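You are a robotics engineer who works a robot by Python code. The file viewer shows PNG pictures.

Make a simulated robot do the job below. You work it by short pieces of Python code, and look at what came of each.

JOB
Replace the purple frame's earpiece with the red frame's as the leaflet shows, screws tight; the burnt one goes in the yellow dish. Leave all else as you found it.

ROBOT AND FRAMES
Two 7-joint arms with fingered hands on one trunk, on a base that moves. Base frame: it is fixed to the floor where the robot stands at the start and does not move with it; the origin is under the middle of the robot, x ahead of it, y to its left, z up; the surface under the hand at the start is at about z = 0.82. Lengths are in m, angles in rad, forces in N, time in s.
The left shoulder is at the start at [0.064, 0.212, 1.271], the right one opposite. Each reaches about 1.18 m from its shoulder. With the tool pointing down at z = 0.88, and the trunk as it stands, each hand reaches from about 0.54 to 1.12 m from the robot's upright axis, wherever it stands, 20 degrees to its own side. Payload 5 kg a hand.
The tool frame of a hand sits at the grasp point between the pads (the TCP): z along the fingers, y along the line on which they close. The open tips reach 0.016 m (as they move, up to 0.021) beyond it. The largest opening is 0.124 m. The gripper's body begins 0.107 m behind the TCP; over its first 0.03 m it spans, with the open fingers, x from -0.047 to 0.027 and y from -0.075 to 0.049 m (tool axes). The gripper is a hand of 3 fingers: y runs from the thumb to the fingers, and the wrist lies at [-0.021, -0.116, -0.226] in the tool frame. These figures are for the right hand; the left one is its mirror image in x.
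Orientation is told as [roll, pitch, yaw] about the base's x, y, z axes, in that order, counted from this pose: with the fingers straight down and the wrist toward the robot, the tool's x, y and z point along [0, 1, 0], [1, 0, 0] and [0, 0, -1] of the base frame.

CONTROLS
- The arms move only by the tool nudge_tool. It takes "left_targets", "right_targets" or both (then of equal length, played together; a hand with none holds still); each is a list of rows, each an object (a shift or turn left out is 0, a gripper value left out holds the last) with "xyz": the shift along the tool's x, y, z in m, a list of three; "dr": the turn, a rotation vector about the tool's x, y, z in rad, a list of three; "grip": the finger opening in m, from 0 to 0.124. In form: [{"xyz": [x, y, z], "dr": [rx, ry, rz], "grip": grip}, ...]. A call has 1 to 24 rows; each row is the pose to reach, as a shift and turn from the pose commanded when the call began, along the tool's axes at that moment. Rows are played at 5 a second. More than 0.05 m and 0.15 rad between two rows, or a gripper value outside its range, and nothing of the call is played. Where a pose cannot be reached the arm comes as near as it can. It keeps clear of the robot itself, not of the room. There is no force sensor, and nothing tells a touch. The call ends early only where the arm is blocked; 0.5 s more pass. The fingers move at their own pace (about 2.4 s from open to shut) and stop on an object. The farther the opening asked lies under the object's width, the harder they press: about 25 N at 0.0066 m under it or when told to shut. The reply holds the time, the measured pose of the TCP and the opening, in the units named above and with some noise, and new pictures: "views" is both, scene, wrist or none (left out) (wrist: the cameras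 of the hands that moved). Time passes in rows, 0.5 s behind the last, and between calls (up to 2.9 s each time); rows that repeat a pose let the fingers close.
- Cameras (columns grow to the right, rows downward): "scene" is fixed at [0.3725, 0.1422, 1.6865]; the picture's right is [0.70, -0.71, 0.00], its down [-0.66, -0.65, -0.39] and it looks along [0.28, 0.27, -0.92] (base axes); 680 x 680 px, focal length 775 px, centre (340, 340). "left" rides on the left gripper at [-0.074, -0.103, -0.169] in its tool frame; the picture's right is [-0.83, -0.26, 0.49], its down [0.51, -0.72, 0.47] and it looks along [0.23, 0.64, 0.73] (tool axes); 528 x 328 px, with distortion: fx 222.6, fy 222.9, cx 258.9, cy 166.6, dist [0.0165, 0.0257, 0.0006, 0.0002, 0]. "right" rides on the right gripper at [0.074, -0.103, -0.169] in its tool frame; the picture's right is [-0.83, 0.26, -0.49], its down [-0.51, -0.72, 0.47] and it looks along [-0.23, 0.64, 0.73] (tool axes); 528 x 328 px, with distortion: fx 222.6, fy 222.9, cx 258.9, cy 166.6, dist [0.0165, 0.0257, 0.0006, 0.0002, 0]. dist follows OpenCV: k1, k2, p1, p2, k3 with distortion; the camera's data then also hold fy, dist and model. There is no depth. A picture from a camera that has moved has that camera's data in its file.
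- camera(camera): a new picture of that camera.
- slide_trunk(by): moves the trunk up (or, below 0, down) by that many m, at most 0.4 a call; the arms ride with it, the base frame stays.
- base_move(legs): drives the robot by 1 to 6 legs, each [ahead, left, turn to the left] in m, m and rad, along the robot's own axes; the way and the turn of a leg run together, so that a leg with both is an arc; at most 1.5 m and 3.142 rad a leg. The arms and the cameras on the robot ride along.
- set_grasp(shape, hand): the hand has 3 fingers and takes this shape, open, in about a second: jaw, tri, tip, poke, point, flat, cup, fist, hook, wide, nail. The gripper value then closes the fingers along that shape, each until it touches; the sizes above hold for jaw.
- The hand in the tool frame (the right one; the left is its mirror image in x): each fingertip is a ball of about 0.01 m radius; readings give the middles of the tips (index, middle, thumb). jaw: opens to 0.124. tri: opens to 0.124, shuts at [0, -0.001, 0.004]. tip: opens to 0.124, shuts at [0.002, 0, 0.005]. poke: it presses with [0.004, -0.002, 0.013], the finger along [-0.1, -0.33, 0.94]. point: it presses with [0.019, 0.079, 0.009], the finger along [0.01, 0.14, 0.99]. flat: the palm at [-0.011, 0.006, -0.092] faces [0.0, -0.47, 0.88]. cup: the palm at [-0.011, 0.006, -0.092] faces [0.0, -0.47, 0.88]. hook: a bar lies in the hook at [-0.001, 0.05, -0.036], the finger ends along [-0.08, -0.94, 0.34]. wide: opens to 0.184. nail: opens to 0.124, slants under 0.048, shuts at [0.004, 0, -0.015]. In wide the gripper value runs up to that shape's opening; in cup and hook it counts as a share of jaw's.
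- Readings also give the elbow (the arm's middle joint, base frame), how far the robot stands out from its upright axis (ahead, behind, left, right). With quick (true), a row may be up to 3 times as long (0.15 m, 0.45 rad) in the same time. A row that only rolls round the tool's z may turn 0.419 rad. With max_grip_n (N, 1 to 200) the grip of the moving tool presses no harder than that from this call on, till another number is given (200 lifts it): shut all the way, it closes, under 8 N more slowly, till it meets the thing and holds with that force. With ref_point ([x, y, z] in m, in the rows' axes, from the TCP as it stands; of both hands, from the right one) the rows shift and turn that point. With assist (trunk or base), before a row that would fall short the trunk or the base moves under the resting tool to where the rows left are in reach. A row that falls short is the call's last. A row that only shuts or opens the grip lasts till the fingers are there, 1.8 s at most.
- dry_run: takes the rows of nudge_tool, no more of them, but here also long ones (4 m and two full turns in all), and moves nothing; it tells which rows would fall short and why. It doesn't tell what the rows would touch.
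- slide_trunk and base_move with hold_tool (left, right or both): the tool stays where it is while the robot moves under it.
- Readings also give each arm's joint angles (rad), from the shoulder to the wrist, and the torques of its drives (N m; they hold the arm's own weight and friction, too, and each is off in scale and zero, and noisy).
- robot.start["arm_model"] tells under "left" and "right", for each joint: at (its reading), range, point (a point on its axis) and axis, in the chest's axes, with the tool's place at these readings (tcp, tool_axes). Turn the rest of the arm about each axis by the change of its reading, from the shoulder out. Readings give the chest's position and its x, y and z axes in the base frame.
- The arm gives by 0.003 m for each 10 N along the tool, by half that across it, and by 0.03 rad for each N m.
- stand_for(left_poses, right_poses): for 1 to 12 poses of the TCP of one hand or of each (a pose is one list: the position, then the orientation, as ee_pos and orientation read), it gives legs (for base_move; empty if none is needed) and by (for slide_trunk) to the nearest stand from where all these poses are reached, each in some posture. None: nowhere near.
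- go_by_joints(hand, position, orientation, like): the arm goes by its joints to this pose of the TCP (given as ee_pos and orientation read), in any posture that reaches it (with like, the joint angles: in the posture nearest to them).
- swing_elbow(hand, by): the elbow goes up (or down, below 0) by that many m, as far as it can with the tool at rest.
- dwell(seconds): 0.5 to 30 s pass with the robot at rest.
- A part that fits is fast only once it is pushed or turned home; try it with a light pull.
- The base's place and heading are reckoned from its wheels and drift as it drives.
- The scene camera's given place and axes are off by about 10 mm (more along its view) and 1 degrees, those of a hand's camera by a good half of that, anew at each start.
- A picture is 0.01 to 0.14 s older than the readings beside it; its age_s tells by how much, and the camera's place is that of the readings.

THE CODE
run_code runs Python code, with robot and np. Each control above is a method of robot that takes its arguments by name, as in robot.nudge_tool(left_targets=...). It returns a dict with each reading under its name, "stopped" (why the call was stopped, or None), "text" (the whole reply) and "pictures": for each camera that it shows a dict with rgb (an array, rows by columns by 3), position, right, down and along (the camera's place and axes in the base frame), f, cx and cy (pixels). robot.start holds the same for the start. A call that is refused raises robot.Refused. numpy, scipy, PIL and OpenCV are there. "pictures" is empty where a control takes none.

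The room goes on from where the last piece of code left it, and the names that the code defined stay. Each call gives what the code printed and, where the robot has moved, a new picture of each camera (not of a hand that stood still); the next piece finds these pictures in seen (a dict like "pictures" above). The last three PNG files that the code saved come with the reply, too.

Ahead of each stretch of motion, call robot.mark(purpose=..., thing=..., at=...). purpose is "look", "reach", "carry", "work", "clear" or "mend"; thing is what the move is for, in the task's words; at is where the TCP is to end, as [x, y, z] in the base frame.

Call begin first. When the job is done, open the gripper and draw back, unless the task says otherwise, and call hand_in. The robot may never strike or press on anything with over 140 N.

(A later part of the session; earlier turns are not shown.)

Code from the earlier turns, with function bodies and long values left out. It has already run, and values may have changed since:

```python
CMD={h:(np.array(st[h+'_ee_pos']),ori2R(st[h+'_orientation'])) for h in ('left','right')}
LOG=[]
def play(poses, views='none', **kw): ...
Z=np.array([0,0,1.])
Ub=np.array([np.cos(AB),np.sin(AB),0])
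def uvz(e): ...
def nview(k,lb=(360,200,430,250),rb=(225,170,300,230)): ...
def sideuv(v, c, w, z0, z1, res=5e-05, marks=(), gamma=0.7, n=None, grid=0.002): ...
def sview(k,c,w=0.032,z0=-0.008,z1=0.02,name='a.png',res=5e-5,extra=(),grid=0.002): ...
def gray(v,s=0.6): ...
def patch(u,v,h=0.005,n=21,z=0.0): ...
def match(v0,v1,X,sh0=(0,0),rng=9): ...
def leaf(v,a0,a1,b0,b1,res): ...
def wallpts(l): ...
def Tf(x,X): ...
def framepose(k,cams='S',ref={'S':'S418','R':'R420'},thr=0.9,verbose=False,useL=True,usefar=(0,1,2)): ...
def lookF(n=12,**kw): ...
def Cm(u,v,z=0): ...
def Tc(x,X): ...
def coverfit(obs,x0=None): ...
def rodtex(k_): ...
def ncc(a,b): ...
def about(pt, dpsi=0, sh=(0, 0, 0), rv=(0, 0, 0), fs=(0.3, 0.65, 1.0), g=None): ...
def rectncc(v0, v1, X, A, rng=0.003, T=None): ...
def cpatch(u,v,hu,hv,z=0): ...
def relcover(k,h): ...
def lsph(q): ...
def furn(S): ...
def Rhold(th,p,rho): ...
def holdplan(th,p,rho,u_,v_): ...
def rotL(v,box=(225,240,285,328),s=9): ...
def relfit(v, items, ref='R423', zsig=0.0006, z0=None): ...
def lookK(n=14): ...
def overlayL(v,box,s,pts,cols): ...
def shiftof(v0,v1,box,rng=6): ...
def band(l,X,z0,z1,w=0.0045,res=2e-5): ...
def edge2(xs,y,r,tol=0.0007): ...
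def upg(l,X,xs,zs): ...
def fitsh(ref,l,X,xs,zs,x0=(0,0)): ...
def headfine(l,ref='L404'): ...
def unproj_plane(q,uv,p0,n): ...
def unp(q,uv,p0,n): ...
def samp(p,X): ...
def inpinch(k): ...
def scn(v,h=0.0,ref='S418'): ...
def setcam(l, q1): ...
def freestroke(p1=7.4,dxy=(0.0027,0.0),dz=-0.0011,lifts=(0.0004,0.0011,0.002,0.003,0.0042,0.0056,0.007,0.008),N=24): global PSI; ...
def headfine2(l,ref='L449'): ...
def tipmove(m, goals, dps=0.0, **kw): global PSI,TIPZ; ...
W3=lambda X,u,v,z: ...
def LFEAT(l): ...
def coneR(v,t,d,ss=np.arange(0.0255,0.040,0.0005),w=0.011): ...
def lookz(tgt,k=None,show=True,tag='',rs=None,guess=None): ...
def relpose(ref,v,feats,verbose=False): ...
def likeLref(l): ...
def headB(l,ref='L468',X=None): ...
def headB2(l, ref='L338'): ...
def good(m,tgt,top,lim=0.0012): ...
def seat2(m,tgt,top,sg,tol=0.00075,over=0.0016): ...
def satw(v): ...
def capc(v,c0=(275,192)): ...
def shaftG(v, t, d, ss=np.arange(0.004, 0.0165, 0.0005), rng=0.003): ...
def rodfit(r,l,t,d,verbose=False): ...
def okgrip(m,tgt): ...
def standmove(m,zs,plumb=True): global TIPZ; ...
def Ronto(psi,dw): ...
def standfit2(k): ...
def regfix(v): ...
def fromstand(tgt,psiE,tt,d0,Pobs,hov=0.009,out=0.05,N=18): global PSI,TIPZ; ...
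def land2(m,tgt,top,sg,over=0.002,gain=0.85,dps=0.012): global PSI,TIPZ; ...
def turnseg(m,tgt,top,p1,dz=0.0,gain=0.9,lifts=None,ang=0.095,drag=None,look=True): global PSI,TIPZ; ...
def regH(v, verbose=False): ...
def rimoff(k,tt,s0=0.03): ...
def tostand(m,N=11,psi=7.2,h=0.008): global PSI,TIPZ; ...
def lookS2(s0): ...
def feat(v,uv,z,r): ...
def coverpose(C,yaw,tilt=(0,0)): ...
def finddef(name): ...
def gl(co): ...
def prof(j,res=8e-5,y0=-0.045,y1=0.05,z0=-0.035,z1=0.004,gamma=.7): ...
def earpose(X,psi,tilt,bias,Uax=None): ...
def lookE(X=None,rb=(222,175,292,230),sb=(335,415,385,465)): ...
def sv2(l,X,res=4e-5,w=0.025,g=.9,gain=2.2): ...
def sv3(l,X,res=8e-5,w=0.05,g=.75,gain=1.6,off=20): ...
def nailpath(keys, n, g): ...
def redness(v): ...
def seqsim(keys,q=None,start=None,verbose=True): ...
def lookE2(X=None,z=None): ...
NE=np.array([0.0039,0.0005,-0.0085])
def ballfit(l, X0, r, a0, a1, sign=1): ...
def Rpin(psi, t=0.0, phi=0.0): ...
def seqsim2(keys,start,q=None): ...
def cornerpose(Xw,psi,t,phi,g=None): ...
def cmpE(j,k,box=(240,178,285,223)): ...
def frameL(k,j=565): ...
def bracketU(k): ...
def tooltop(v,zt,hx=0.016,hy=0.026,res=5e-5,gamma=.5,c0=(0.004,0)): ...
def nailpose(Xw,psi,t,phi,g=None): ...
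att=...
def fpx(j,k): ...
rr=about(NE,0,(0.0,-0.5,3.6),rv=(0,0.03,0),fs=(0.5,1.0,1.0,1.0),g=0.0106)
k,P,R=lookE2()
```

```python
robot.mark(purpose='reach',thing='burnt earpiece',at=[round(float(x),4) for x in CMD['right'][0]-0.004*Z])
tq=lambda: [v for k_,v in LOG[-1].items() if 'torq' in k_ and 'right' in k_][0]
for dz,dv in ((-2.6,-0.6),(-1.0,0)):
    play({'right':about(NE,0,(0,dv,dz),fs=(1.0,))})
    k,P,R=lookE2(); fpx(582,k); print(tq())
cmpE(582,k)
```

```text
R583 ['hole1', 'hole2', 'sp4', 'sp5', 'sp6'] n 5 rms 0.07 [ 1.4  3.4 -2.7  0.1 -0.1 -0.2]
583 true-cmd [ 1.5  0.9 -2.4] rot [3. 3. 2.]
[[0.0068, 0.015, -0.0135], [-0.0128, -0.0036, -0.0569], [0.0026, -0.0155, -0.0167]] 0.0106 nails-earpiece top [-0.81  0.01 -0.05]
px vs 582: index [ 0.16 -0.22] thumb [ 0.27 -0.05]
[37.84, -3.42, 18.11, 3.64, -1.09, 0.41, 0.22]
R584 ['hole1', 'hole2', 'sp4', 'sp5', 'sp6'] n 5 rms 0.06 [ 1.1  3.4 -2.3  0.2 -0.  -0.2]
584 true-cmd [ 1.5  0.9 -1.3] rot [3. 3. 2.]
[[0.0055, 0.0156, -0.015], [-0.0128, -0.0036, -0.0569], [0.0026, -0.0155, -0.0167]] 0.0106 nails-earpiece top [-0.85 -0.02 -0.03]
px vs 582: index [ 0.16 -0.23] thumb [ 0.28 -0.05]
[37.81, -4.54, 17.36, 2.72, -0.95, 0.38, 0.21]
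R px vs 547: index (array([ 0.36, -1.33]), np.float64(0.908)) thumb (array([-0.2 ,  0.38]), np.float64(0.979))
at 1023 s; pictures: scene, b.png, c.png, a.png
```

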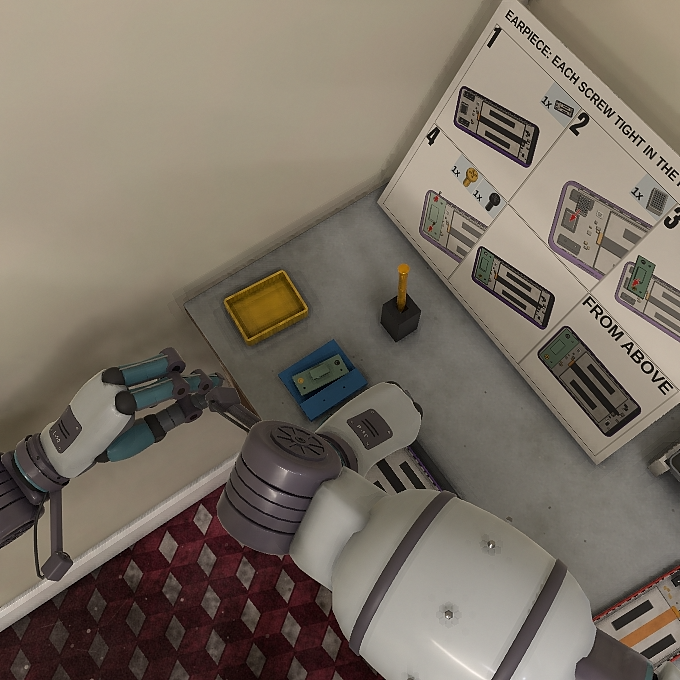

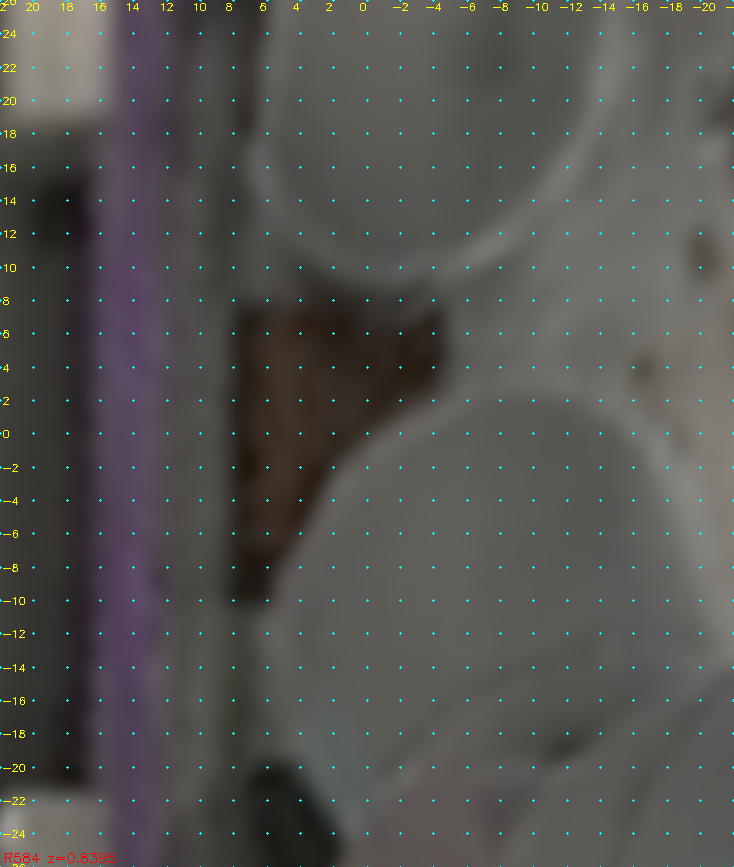

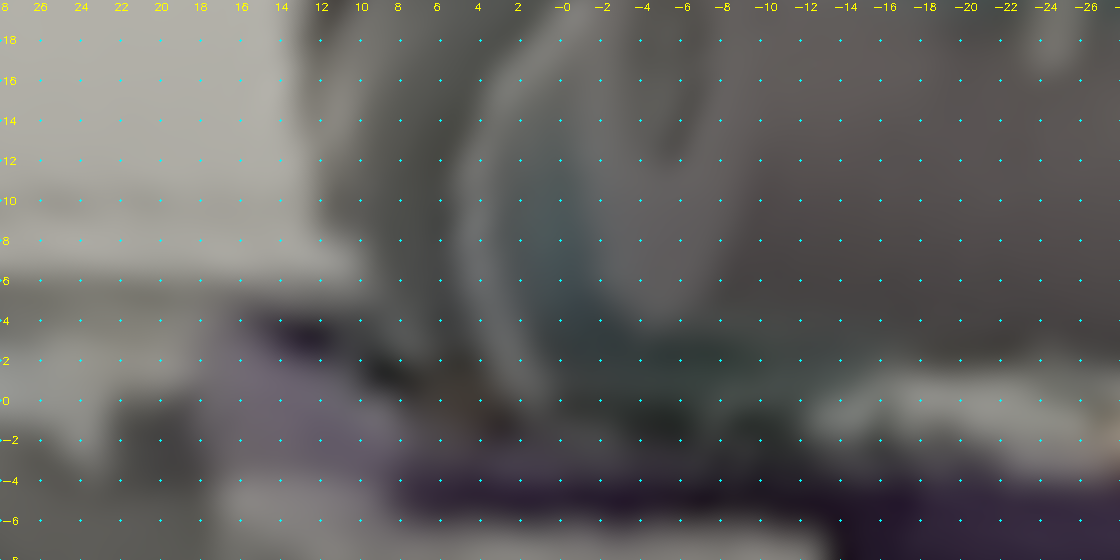

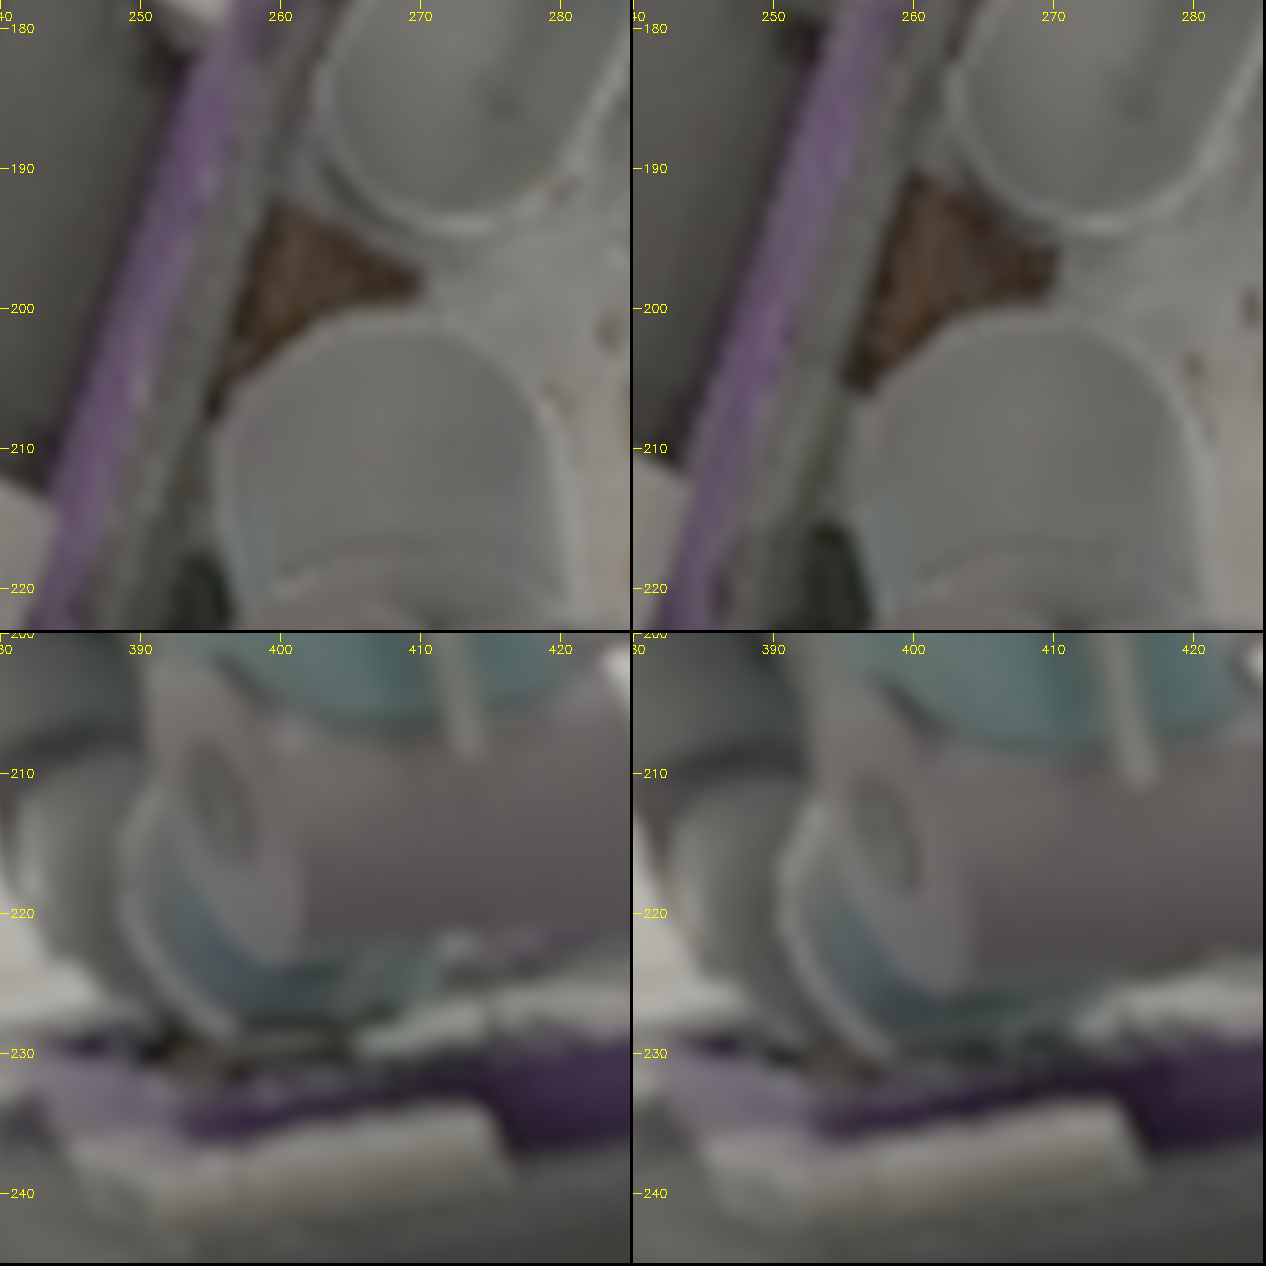

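```python
play({'right':about(NE,0,(1.2,0.5,-1.0),fs=(0.5,1.0,))})
k,P,R=lookE2(); fpx(582,k); print(tq(),att(R)); cmpE(584,k); print(bracketU(584),bracketU(k))
```

```text
R585 ['hole1', 'hole2', 'sp4', 'sp5', 'sp6'] n 5 rms 0.05 [ 1.   3.  -3.  -0.3 -0.1  0.4]
585 true-cmd [ 1.5  0.6 -1.1] rot [4. 2. 3.]
[[0.0051, 0.0151, -0.0138], [-0.0128, -0.0036, -0.0569], [0.0026, -0.0155, -0.0167]] 0.01 nails-earpiece top [ 0.45  0.21 -0.76]
px vs 582: index [0.1  0.13] thumb [ 0.54 -0.23]
[37.57, -3.32, 15.74, 4.17, -0.56, 0.66, 0.18] {'yaw': -0.014, 't': 0.012, 'phi': -0.064}
R px vs 547: index (array([ 0.26, -0.95]), np.float64(0.929)) thumb (array([0.04, 0.21]), np.float64(0.98))
-21.704328268148178 -21.553709640577367
at 1023 s; pictures: scene, b.png, c.png, a.png
```

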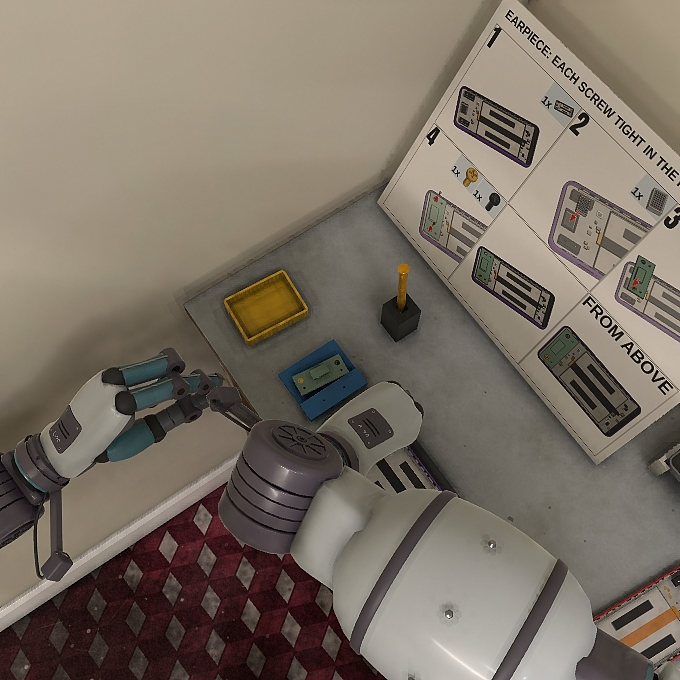

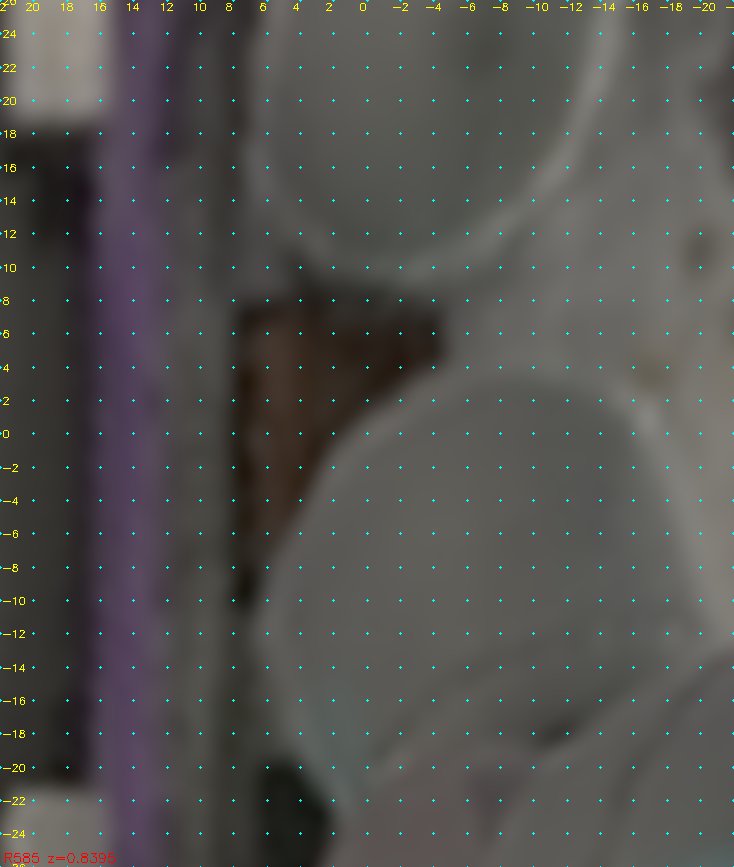

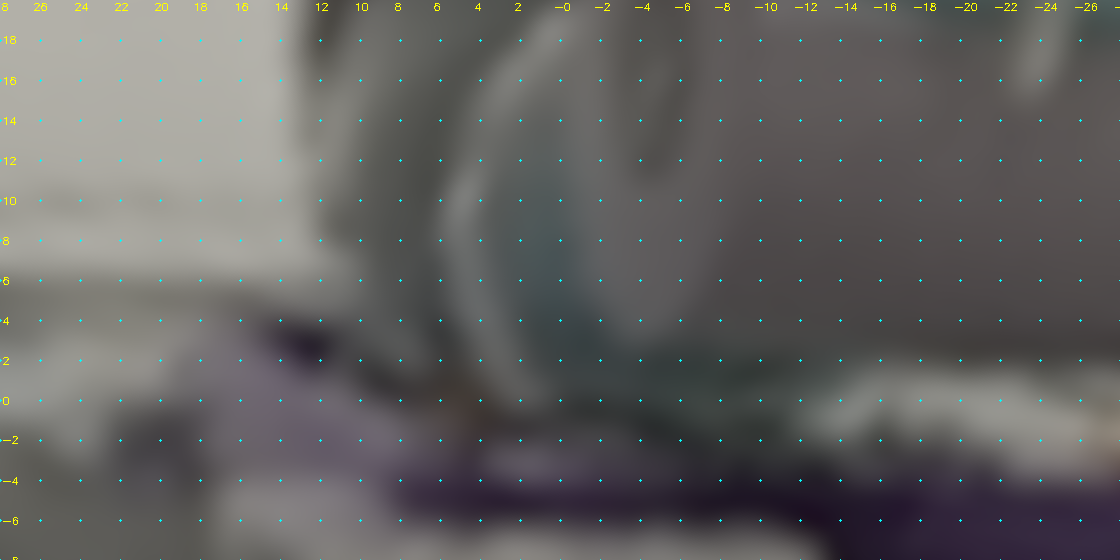

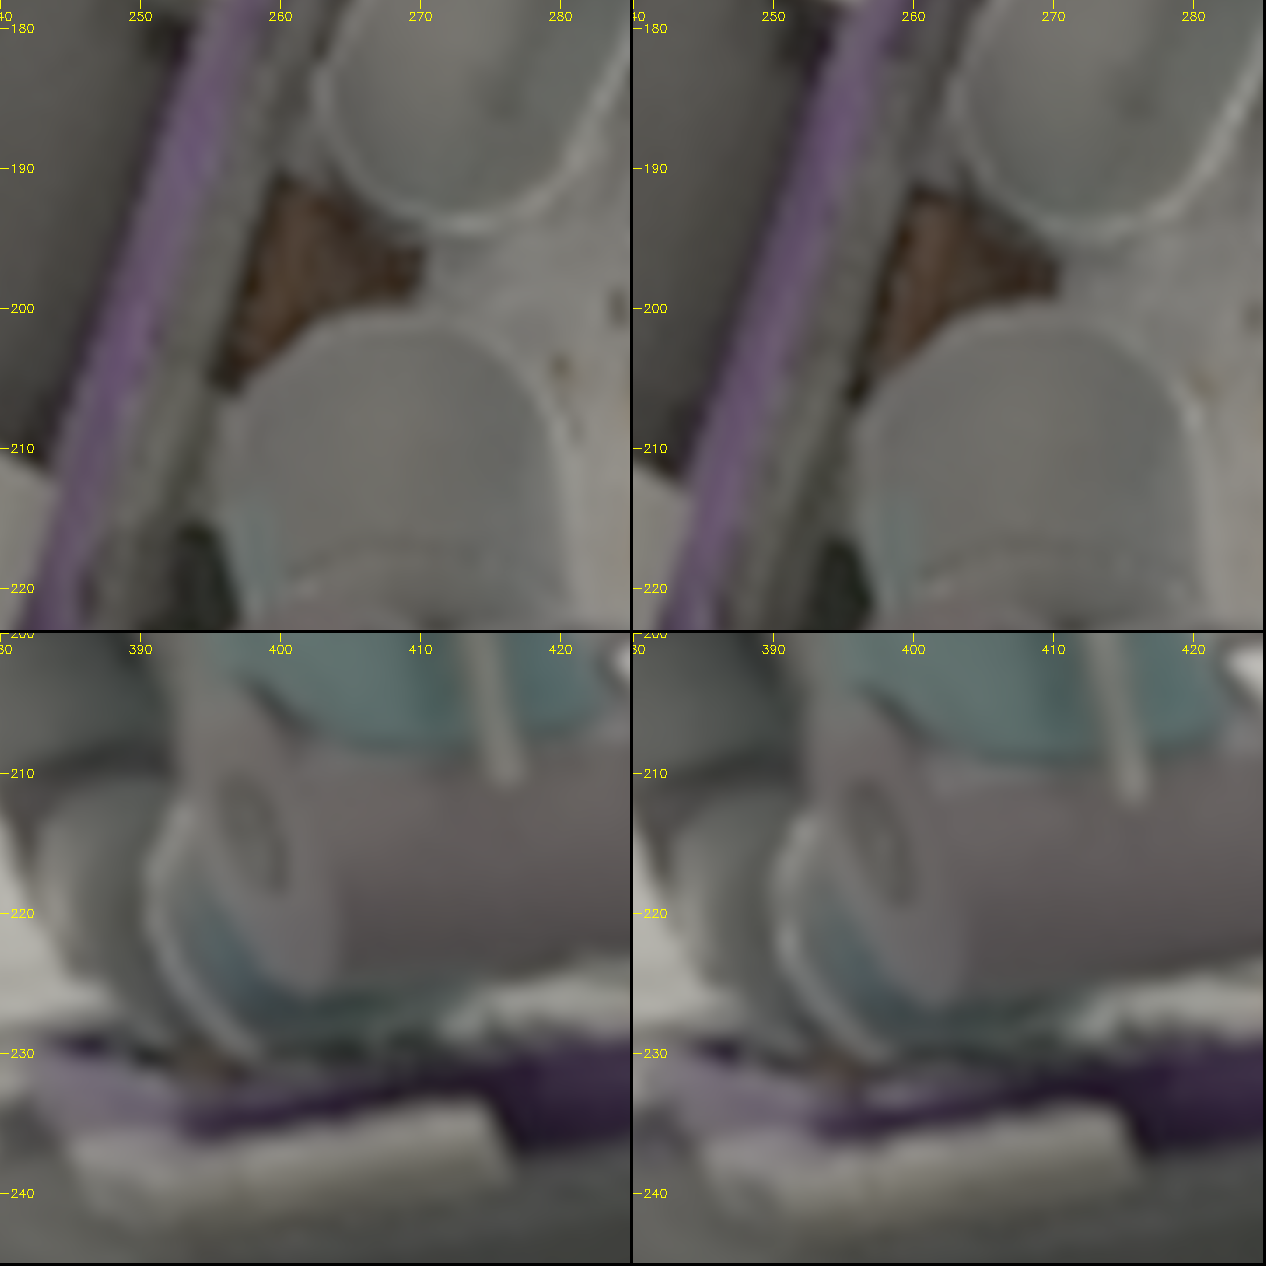

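```python
play({'right':about(NE,0,(0,0.2,-1.6),fs=(1.0,))})
k,P,R=lookE2(); fpx(582,k); fpx(585,k); print(tq(),att(R)); cmpE(585,k); print(bracketU(k))
```

```text
R586 ['hole1', 'hole2', 'sp4', 'sp5', 'sp6'] n 5 rms 0.07 [ 1.5  3.3 -2.4 -0.4 -0.2  0.8]
586 true-cmd [1.8 0.7 0.7] rot [5. 2. 3.]
[[0.0051, 0.0151, -0.0138], [-0.0128, -0.0036, -0.0569], [0.0026, -0.0155, -0.0167]] 0.01 nails-earpiece top [ 0.74  0.55 -0.58]
px vs 582: index [-0.12  0.56] thumb [0.61 0.06]
px vs 585: index [-0.1   0.21] thumb [0.12 0.28]
[35.69, -2.04, 16.0, 2.8, -0.37, 0.33, 0.21] {'yaw': -0.014, 't': 0.012, 'phi': -0.064}
R px vs 547: index (array([ 0.1 , -0.55]), np.float64(0.93)) thumb (array([0.18, 0.46]), np.float64(0.976))
-21.467536992951228
at 1024 s; pictures: scene, b.png, c.png, a.png
```

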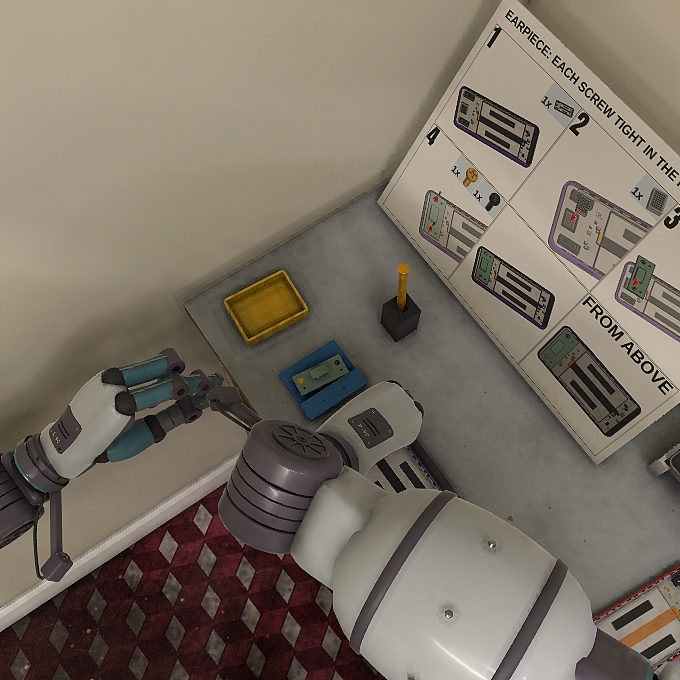

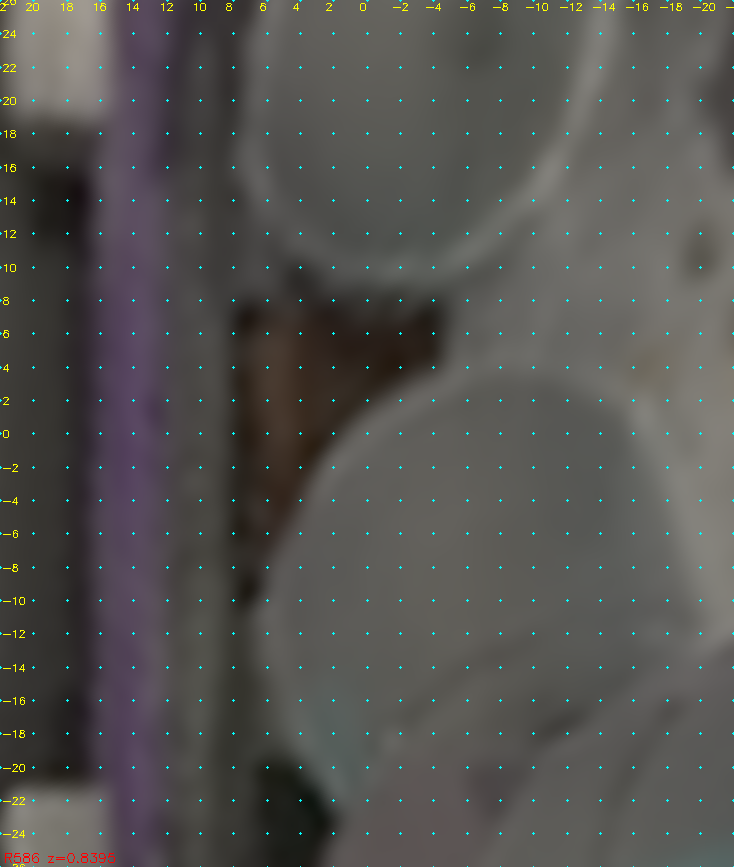

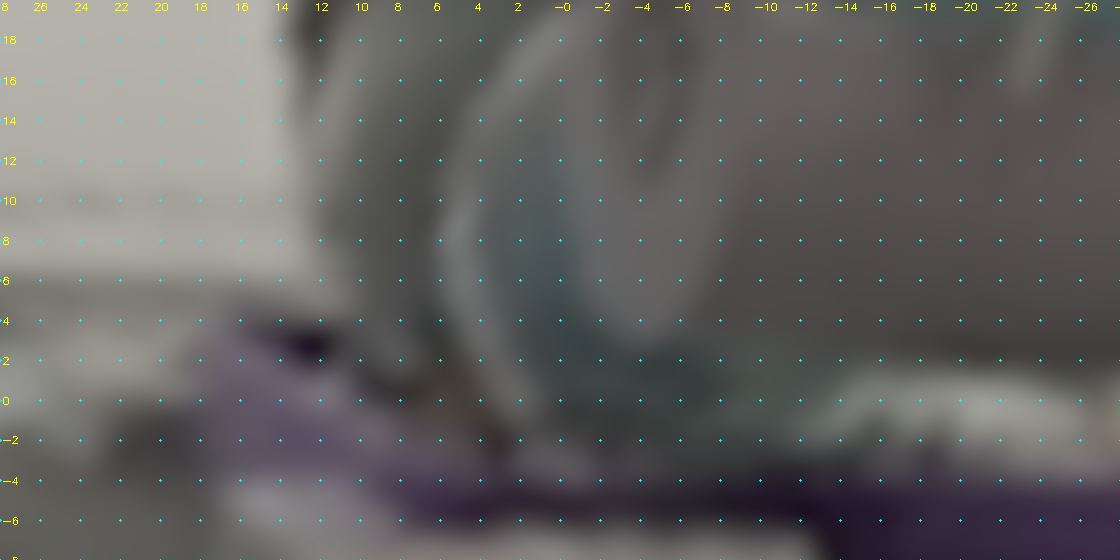

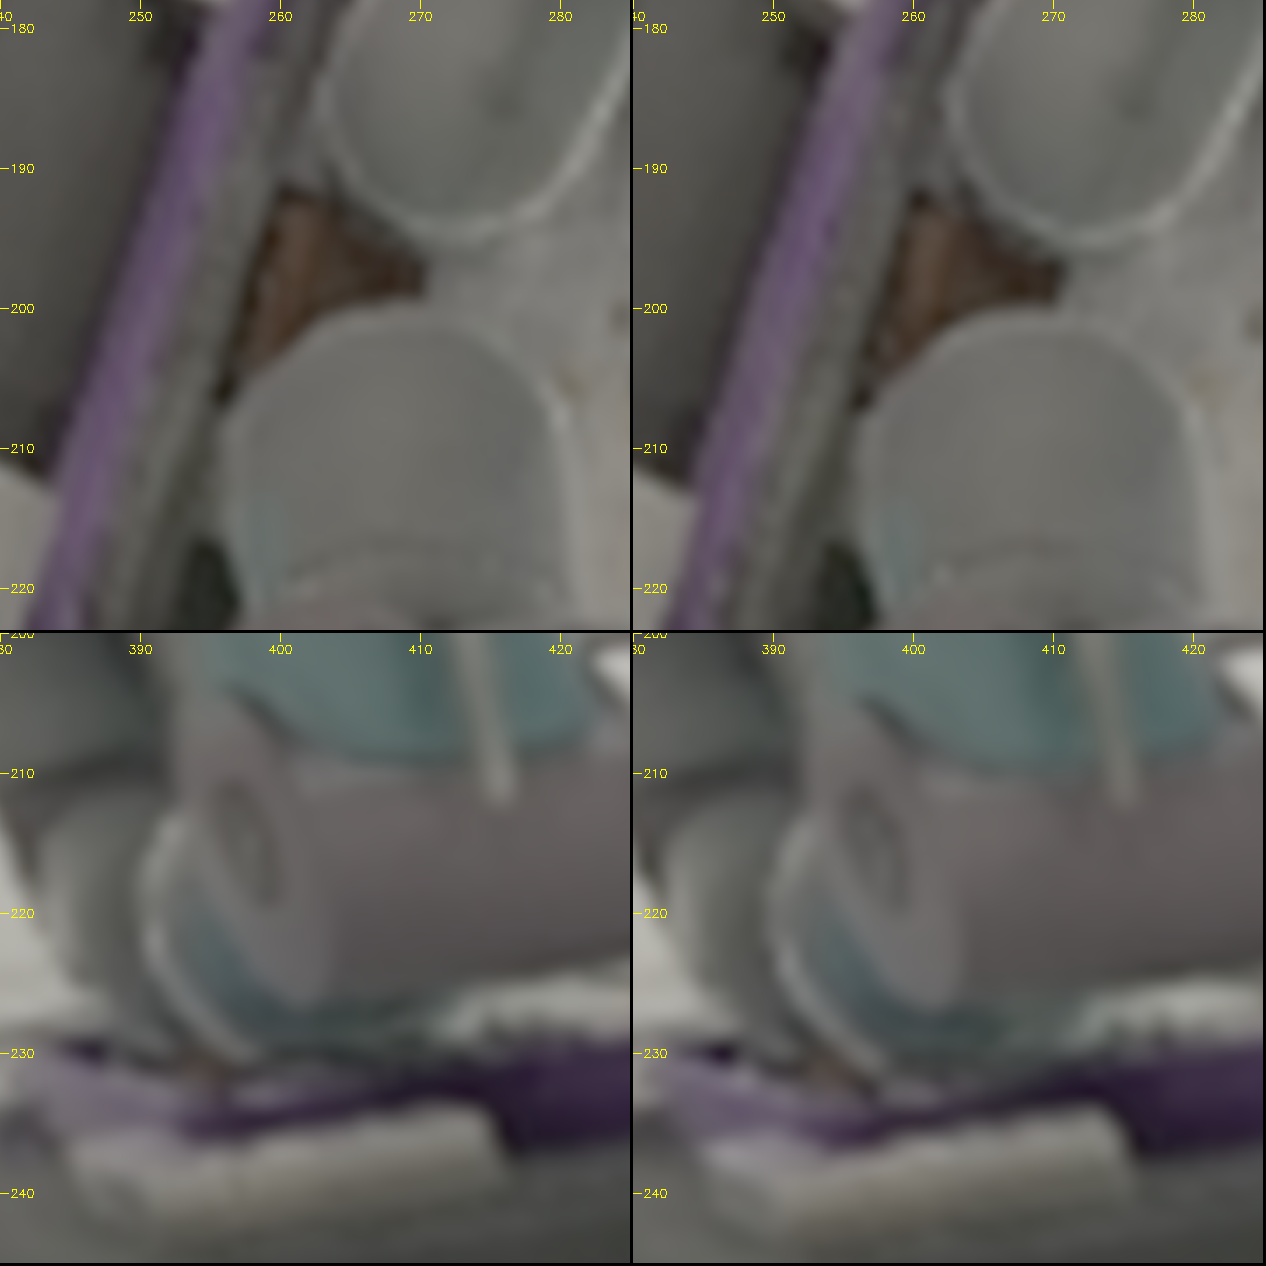

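```python
robot.mark(purpose='work',thing='burnt earpiece',at=[round(float(x),4) for x in CMD['right'][0]])
rr=about(NE,0,(-0.3,0,0.8),fs=(1.0,)); play({'right':rr+[(rr[0][0],rr[0][1],0.0)]},max_grip_n=2.5)
k,P,R=lookE2(); fpx(582,k); fpx(586,k); print(tq(),att(R)); cmpE(586,k); print(bracketU(k))
```

```text
R587 ['hole1', 'hole2', 'sp4', 'sp5', 'sp6'] n 5 rms 0.08 [ 1.   3.2 -2.4 -0.4 -0.2  1. ]
587 true-cmd [2.1 0.7 0. ] rot [5. 2. 3.]
[[0.0053, 0.0132, -0.0139], [-0.0132, -0.0037, -0.0579], [0.0028, -0.014, -0.0176]] 0.0094 nails-earpiece top [ 0.7   0.57 -0.45]
px vs 582: index [-0.23  0.72] thumb [ 0.78 -0.24]
px vs 586: index [-0.11  0.19] thumb [ 0.14 -0.27]
[35.75, -4.87, 15.64, 3.21, -0.42, 0.35, 0.32] {'yaw': -0.013, 't': 0.013, 'phi': -0.064}
R px vs 547: index (array([-0.16, -0.07]), np.float64(0.938)) thumb (array([0.22, 0.24]), np.float64(0.98))
-21.43651294794674
at 1025 s; pictures: scene, b.png, c.png, a.png
```

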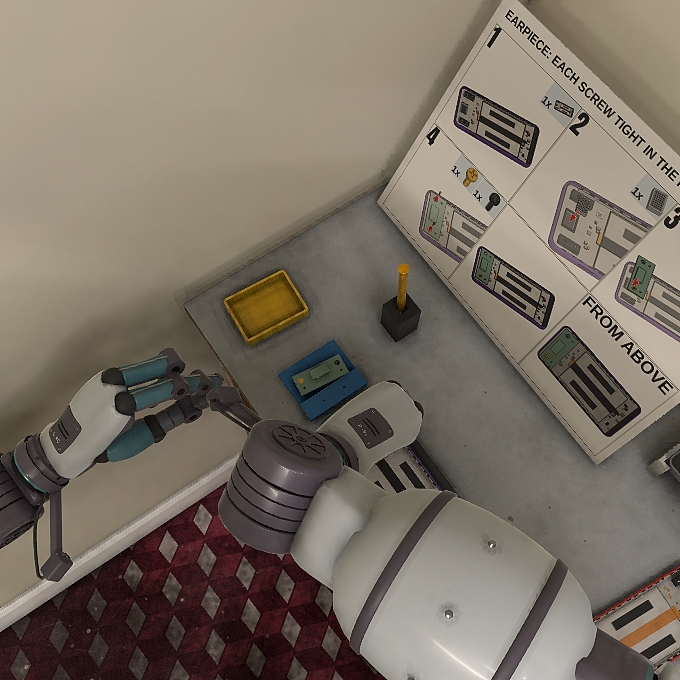

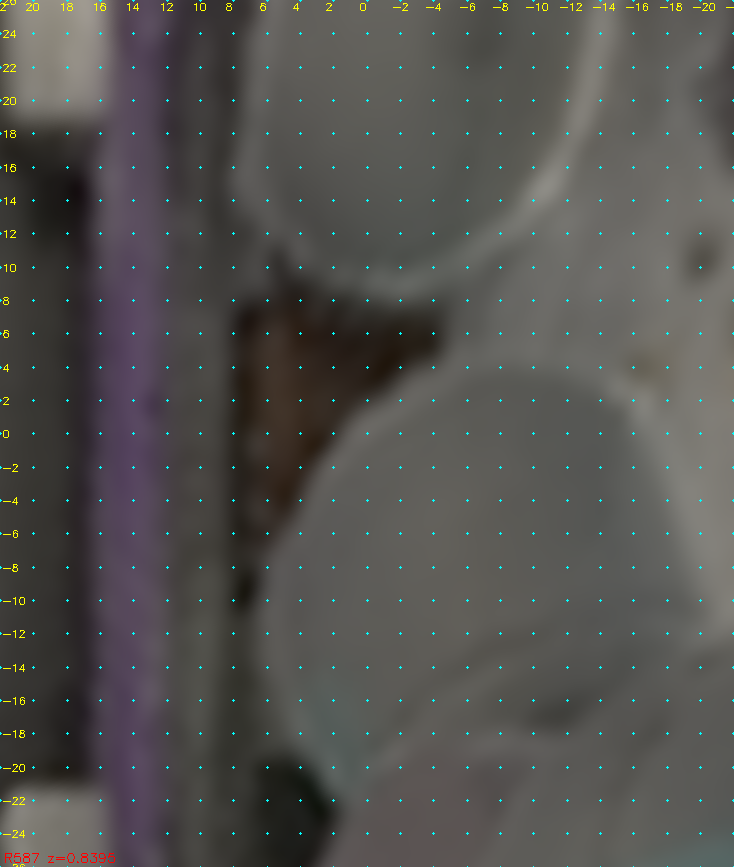

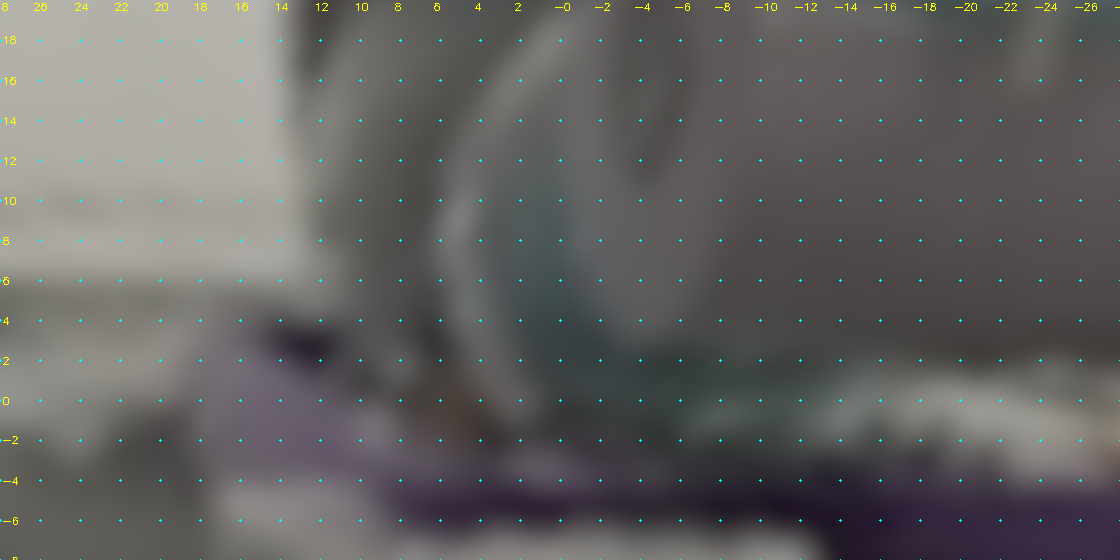

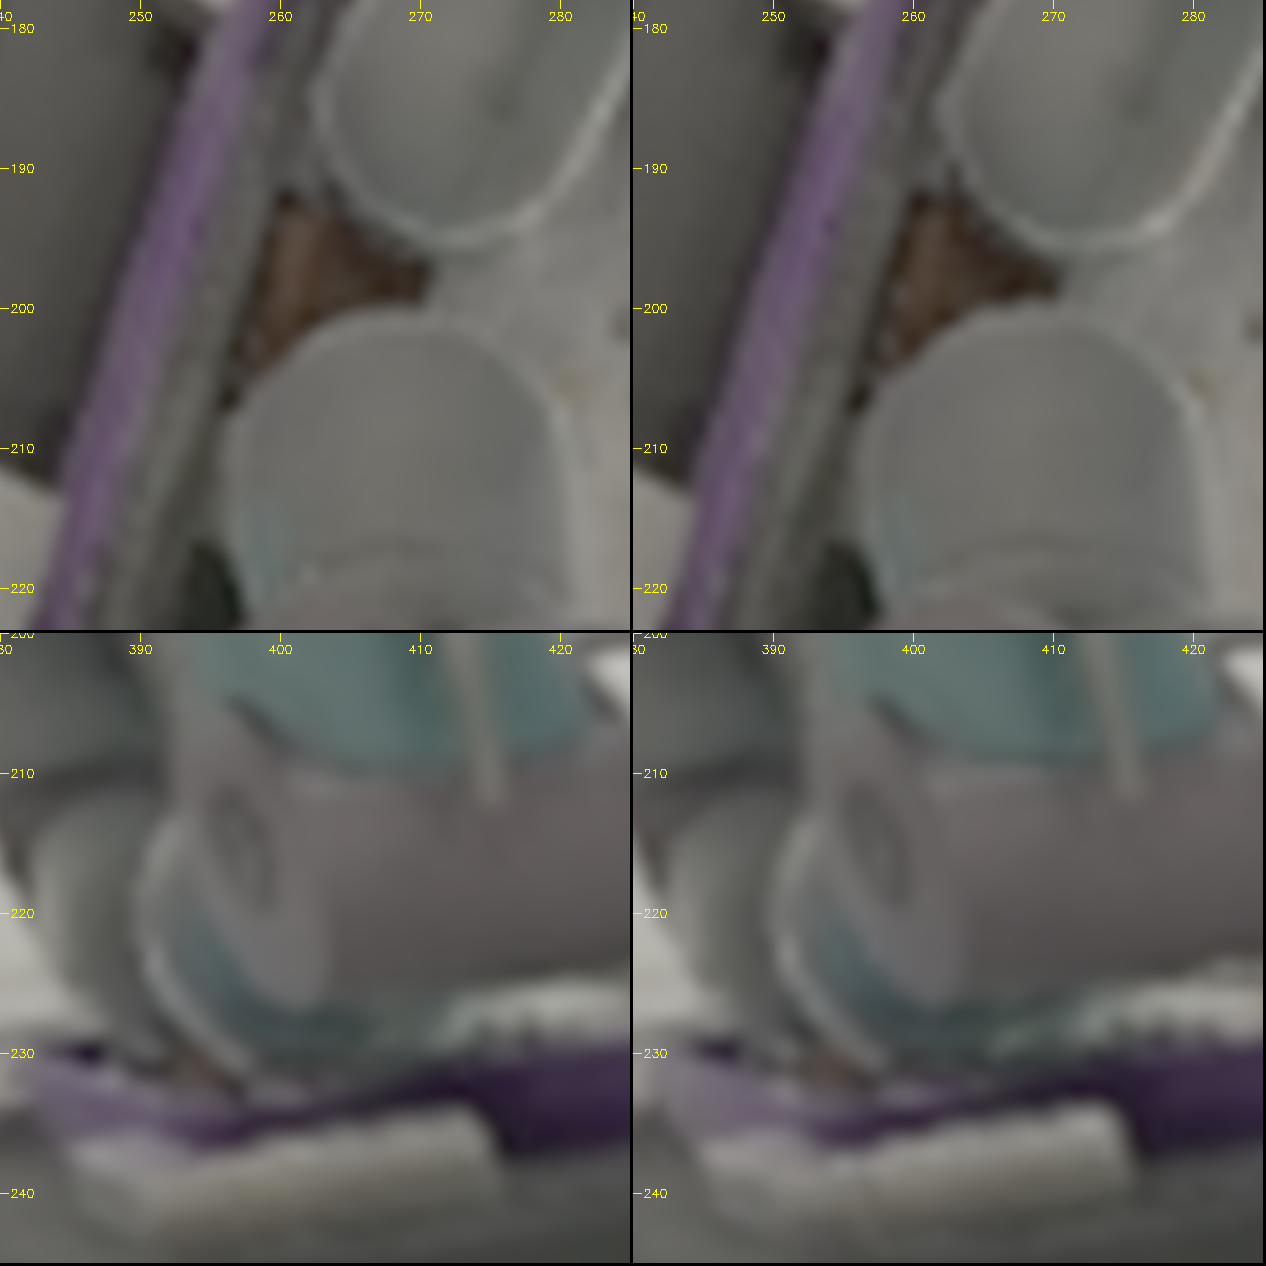

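```python
play({'right':about(NE,0,(0,0,1.5),fs=(0.5,1.0,1.0),g=0.0)},max_grip_n=2.5)
k,P,R=lookE2(); fpx(582,k); fpx(587,k); print(tq(),att(R)); cmpE(587,k); print(bracketU(k))
```

```text
R588 ['hole1', 'hole2', 'sp1', 'sp4', 'sp5', 'sp6'] n 6 rms 0.15 [ 0.9  3.2 -2.7 -0.3 -0.  -0.4]
588 true-cmd [ 1.7  0.6 -2. ] rot [4. 3. 1.]
[[0.005, 0.0156, -0.015], [-0.0129, -0.0035, -0.0627], [0.0028, -0.014, -0.0176]] 0.0098 nails-earpiece top [ 0.38  0.42 -0.99]
px vs 582: index [0.27 0.13] thumb [ 1.22 -0.57]
px vs 587: index [ 0.45 -0.6 ] thumb [ 0.42 -0.25]
[37.98, -3.72, 16.94, 2.63, -0.67, 0.5, 0.32] {'yaw': -0.015, 't': 0.012, 'phi': -0.063}
R px vs 547: index (array([ 0.34, -0.77]), np.float64(0.952)) thumb (array([ 0.68, -0.12]), np.float64(0.982))
-21.70832194178754
at 1026 s; pictures: scene, b.png, c.png, a.png
```

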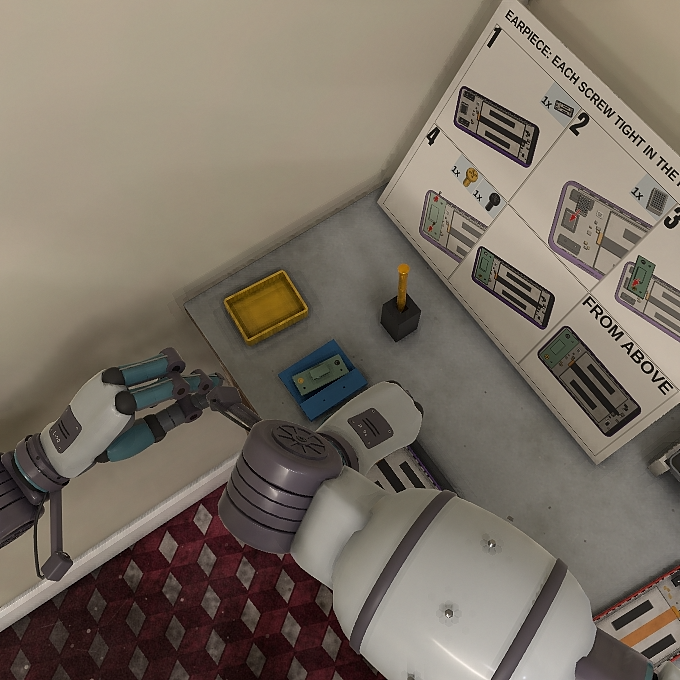

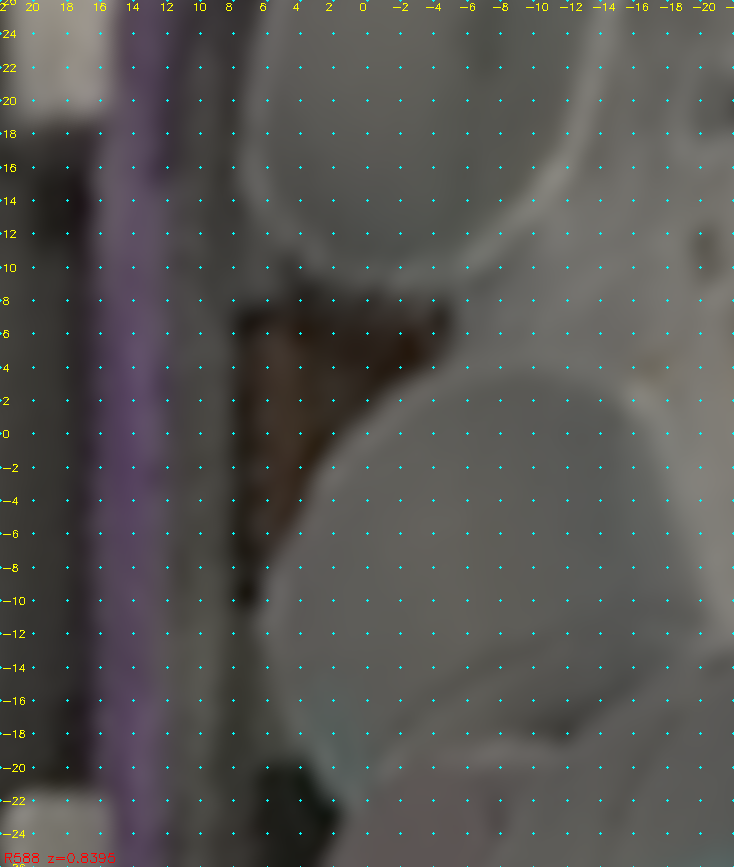

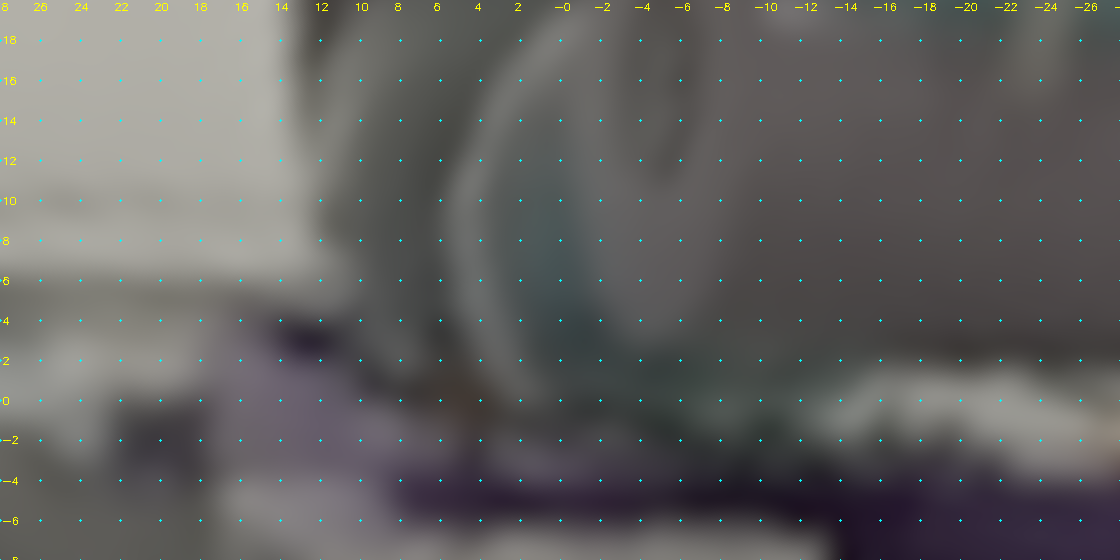

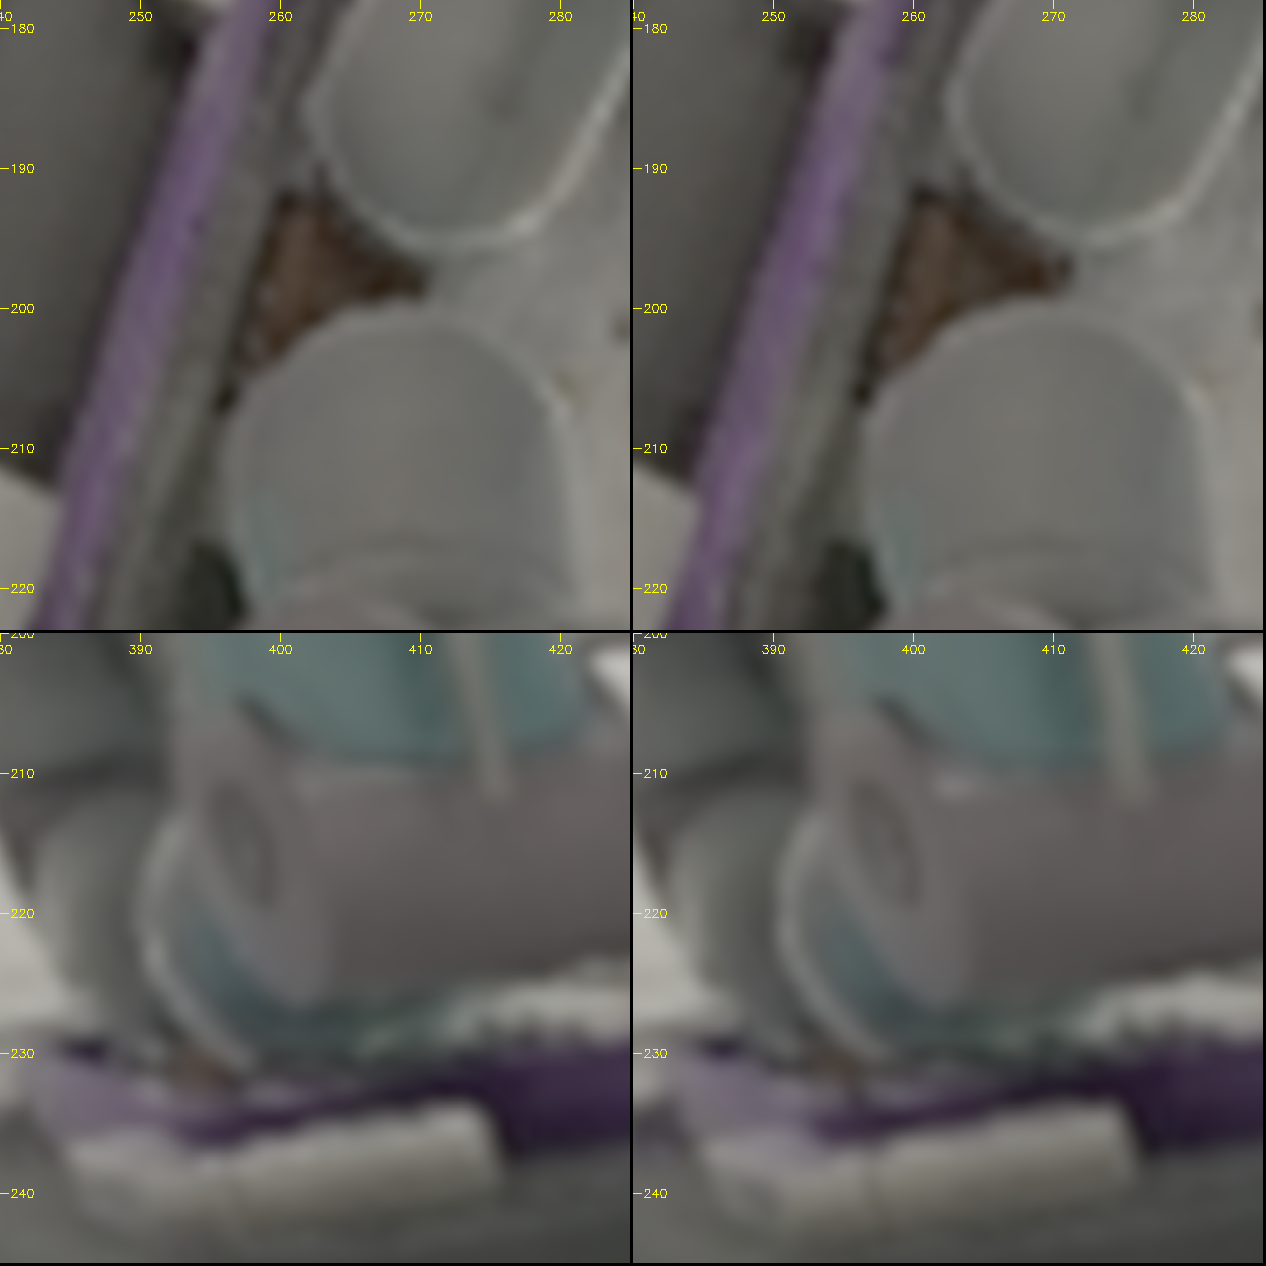

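```python
robot.mark(purpose='mend',thing='burnt earpiece',at=[round(float(x),4) for x in CMD['right'][0]-0.0008*Ub])
P0_,R0__=CMD['right']
rr=[(P0_,R0__,0.0106)]+about(NE,0,(0,0,2.6),fs=(1.0,),g=0.0106)+about(NE,0,(-0.9,0,2.6),fs=(1.0,),g=0.0106)+about(NE,0,(-0.9,0,0.0),fs=(1.0,),g=0.0106)
play({'right':rr},max_grip_n=5)
k,P,R=lookE2(); fpx(582,k); fpx(578,k); print(tq(),att(R)); cmpE(584,k); print(bracketU(k))
```

```text
R589 ['hole1', 'hole2', 'sp4', 'sp5', 'sp6'] n 5 rms 0.04 [ 1.1  3.4 -2.6 -0.2 -0.1  0.3]
589 true-cmd [ 2.7  0.3 -2. ] rot [3. 3. 2.]
[[0.005, 0.0156, -0.015], [-0.0135, -0.0054, -0.0583], [0.0029, -0.0155, -0.0178]] 0.0118 nails-earpiece top [ 0.47  0.3  -1.03]
px vs 582: index [ 0.3  -0.36] thumb [1.13 0.13]
px vs 578: index [ 0.41 -0.29] thumb [ 0.72 -0.05]
[38.53, -3.65, 17.87, 3.91, -0.67, 0.43, 0.22] {'yaw': -0.014, 't': 0.012, 'phi': -0.063}
R px vs 547: index (array([ 0.39, -1.36]), np.float64(0.892)) thumb (array([0.67, 0.44]), np.float64(0.978))
-21.68498612668573
at 1027 s; pictures: scene, b.png, c.png, a.png
```

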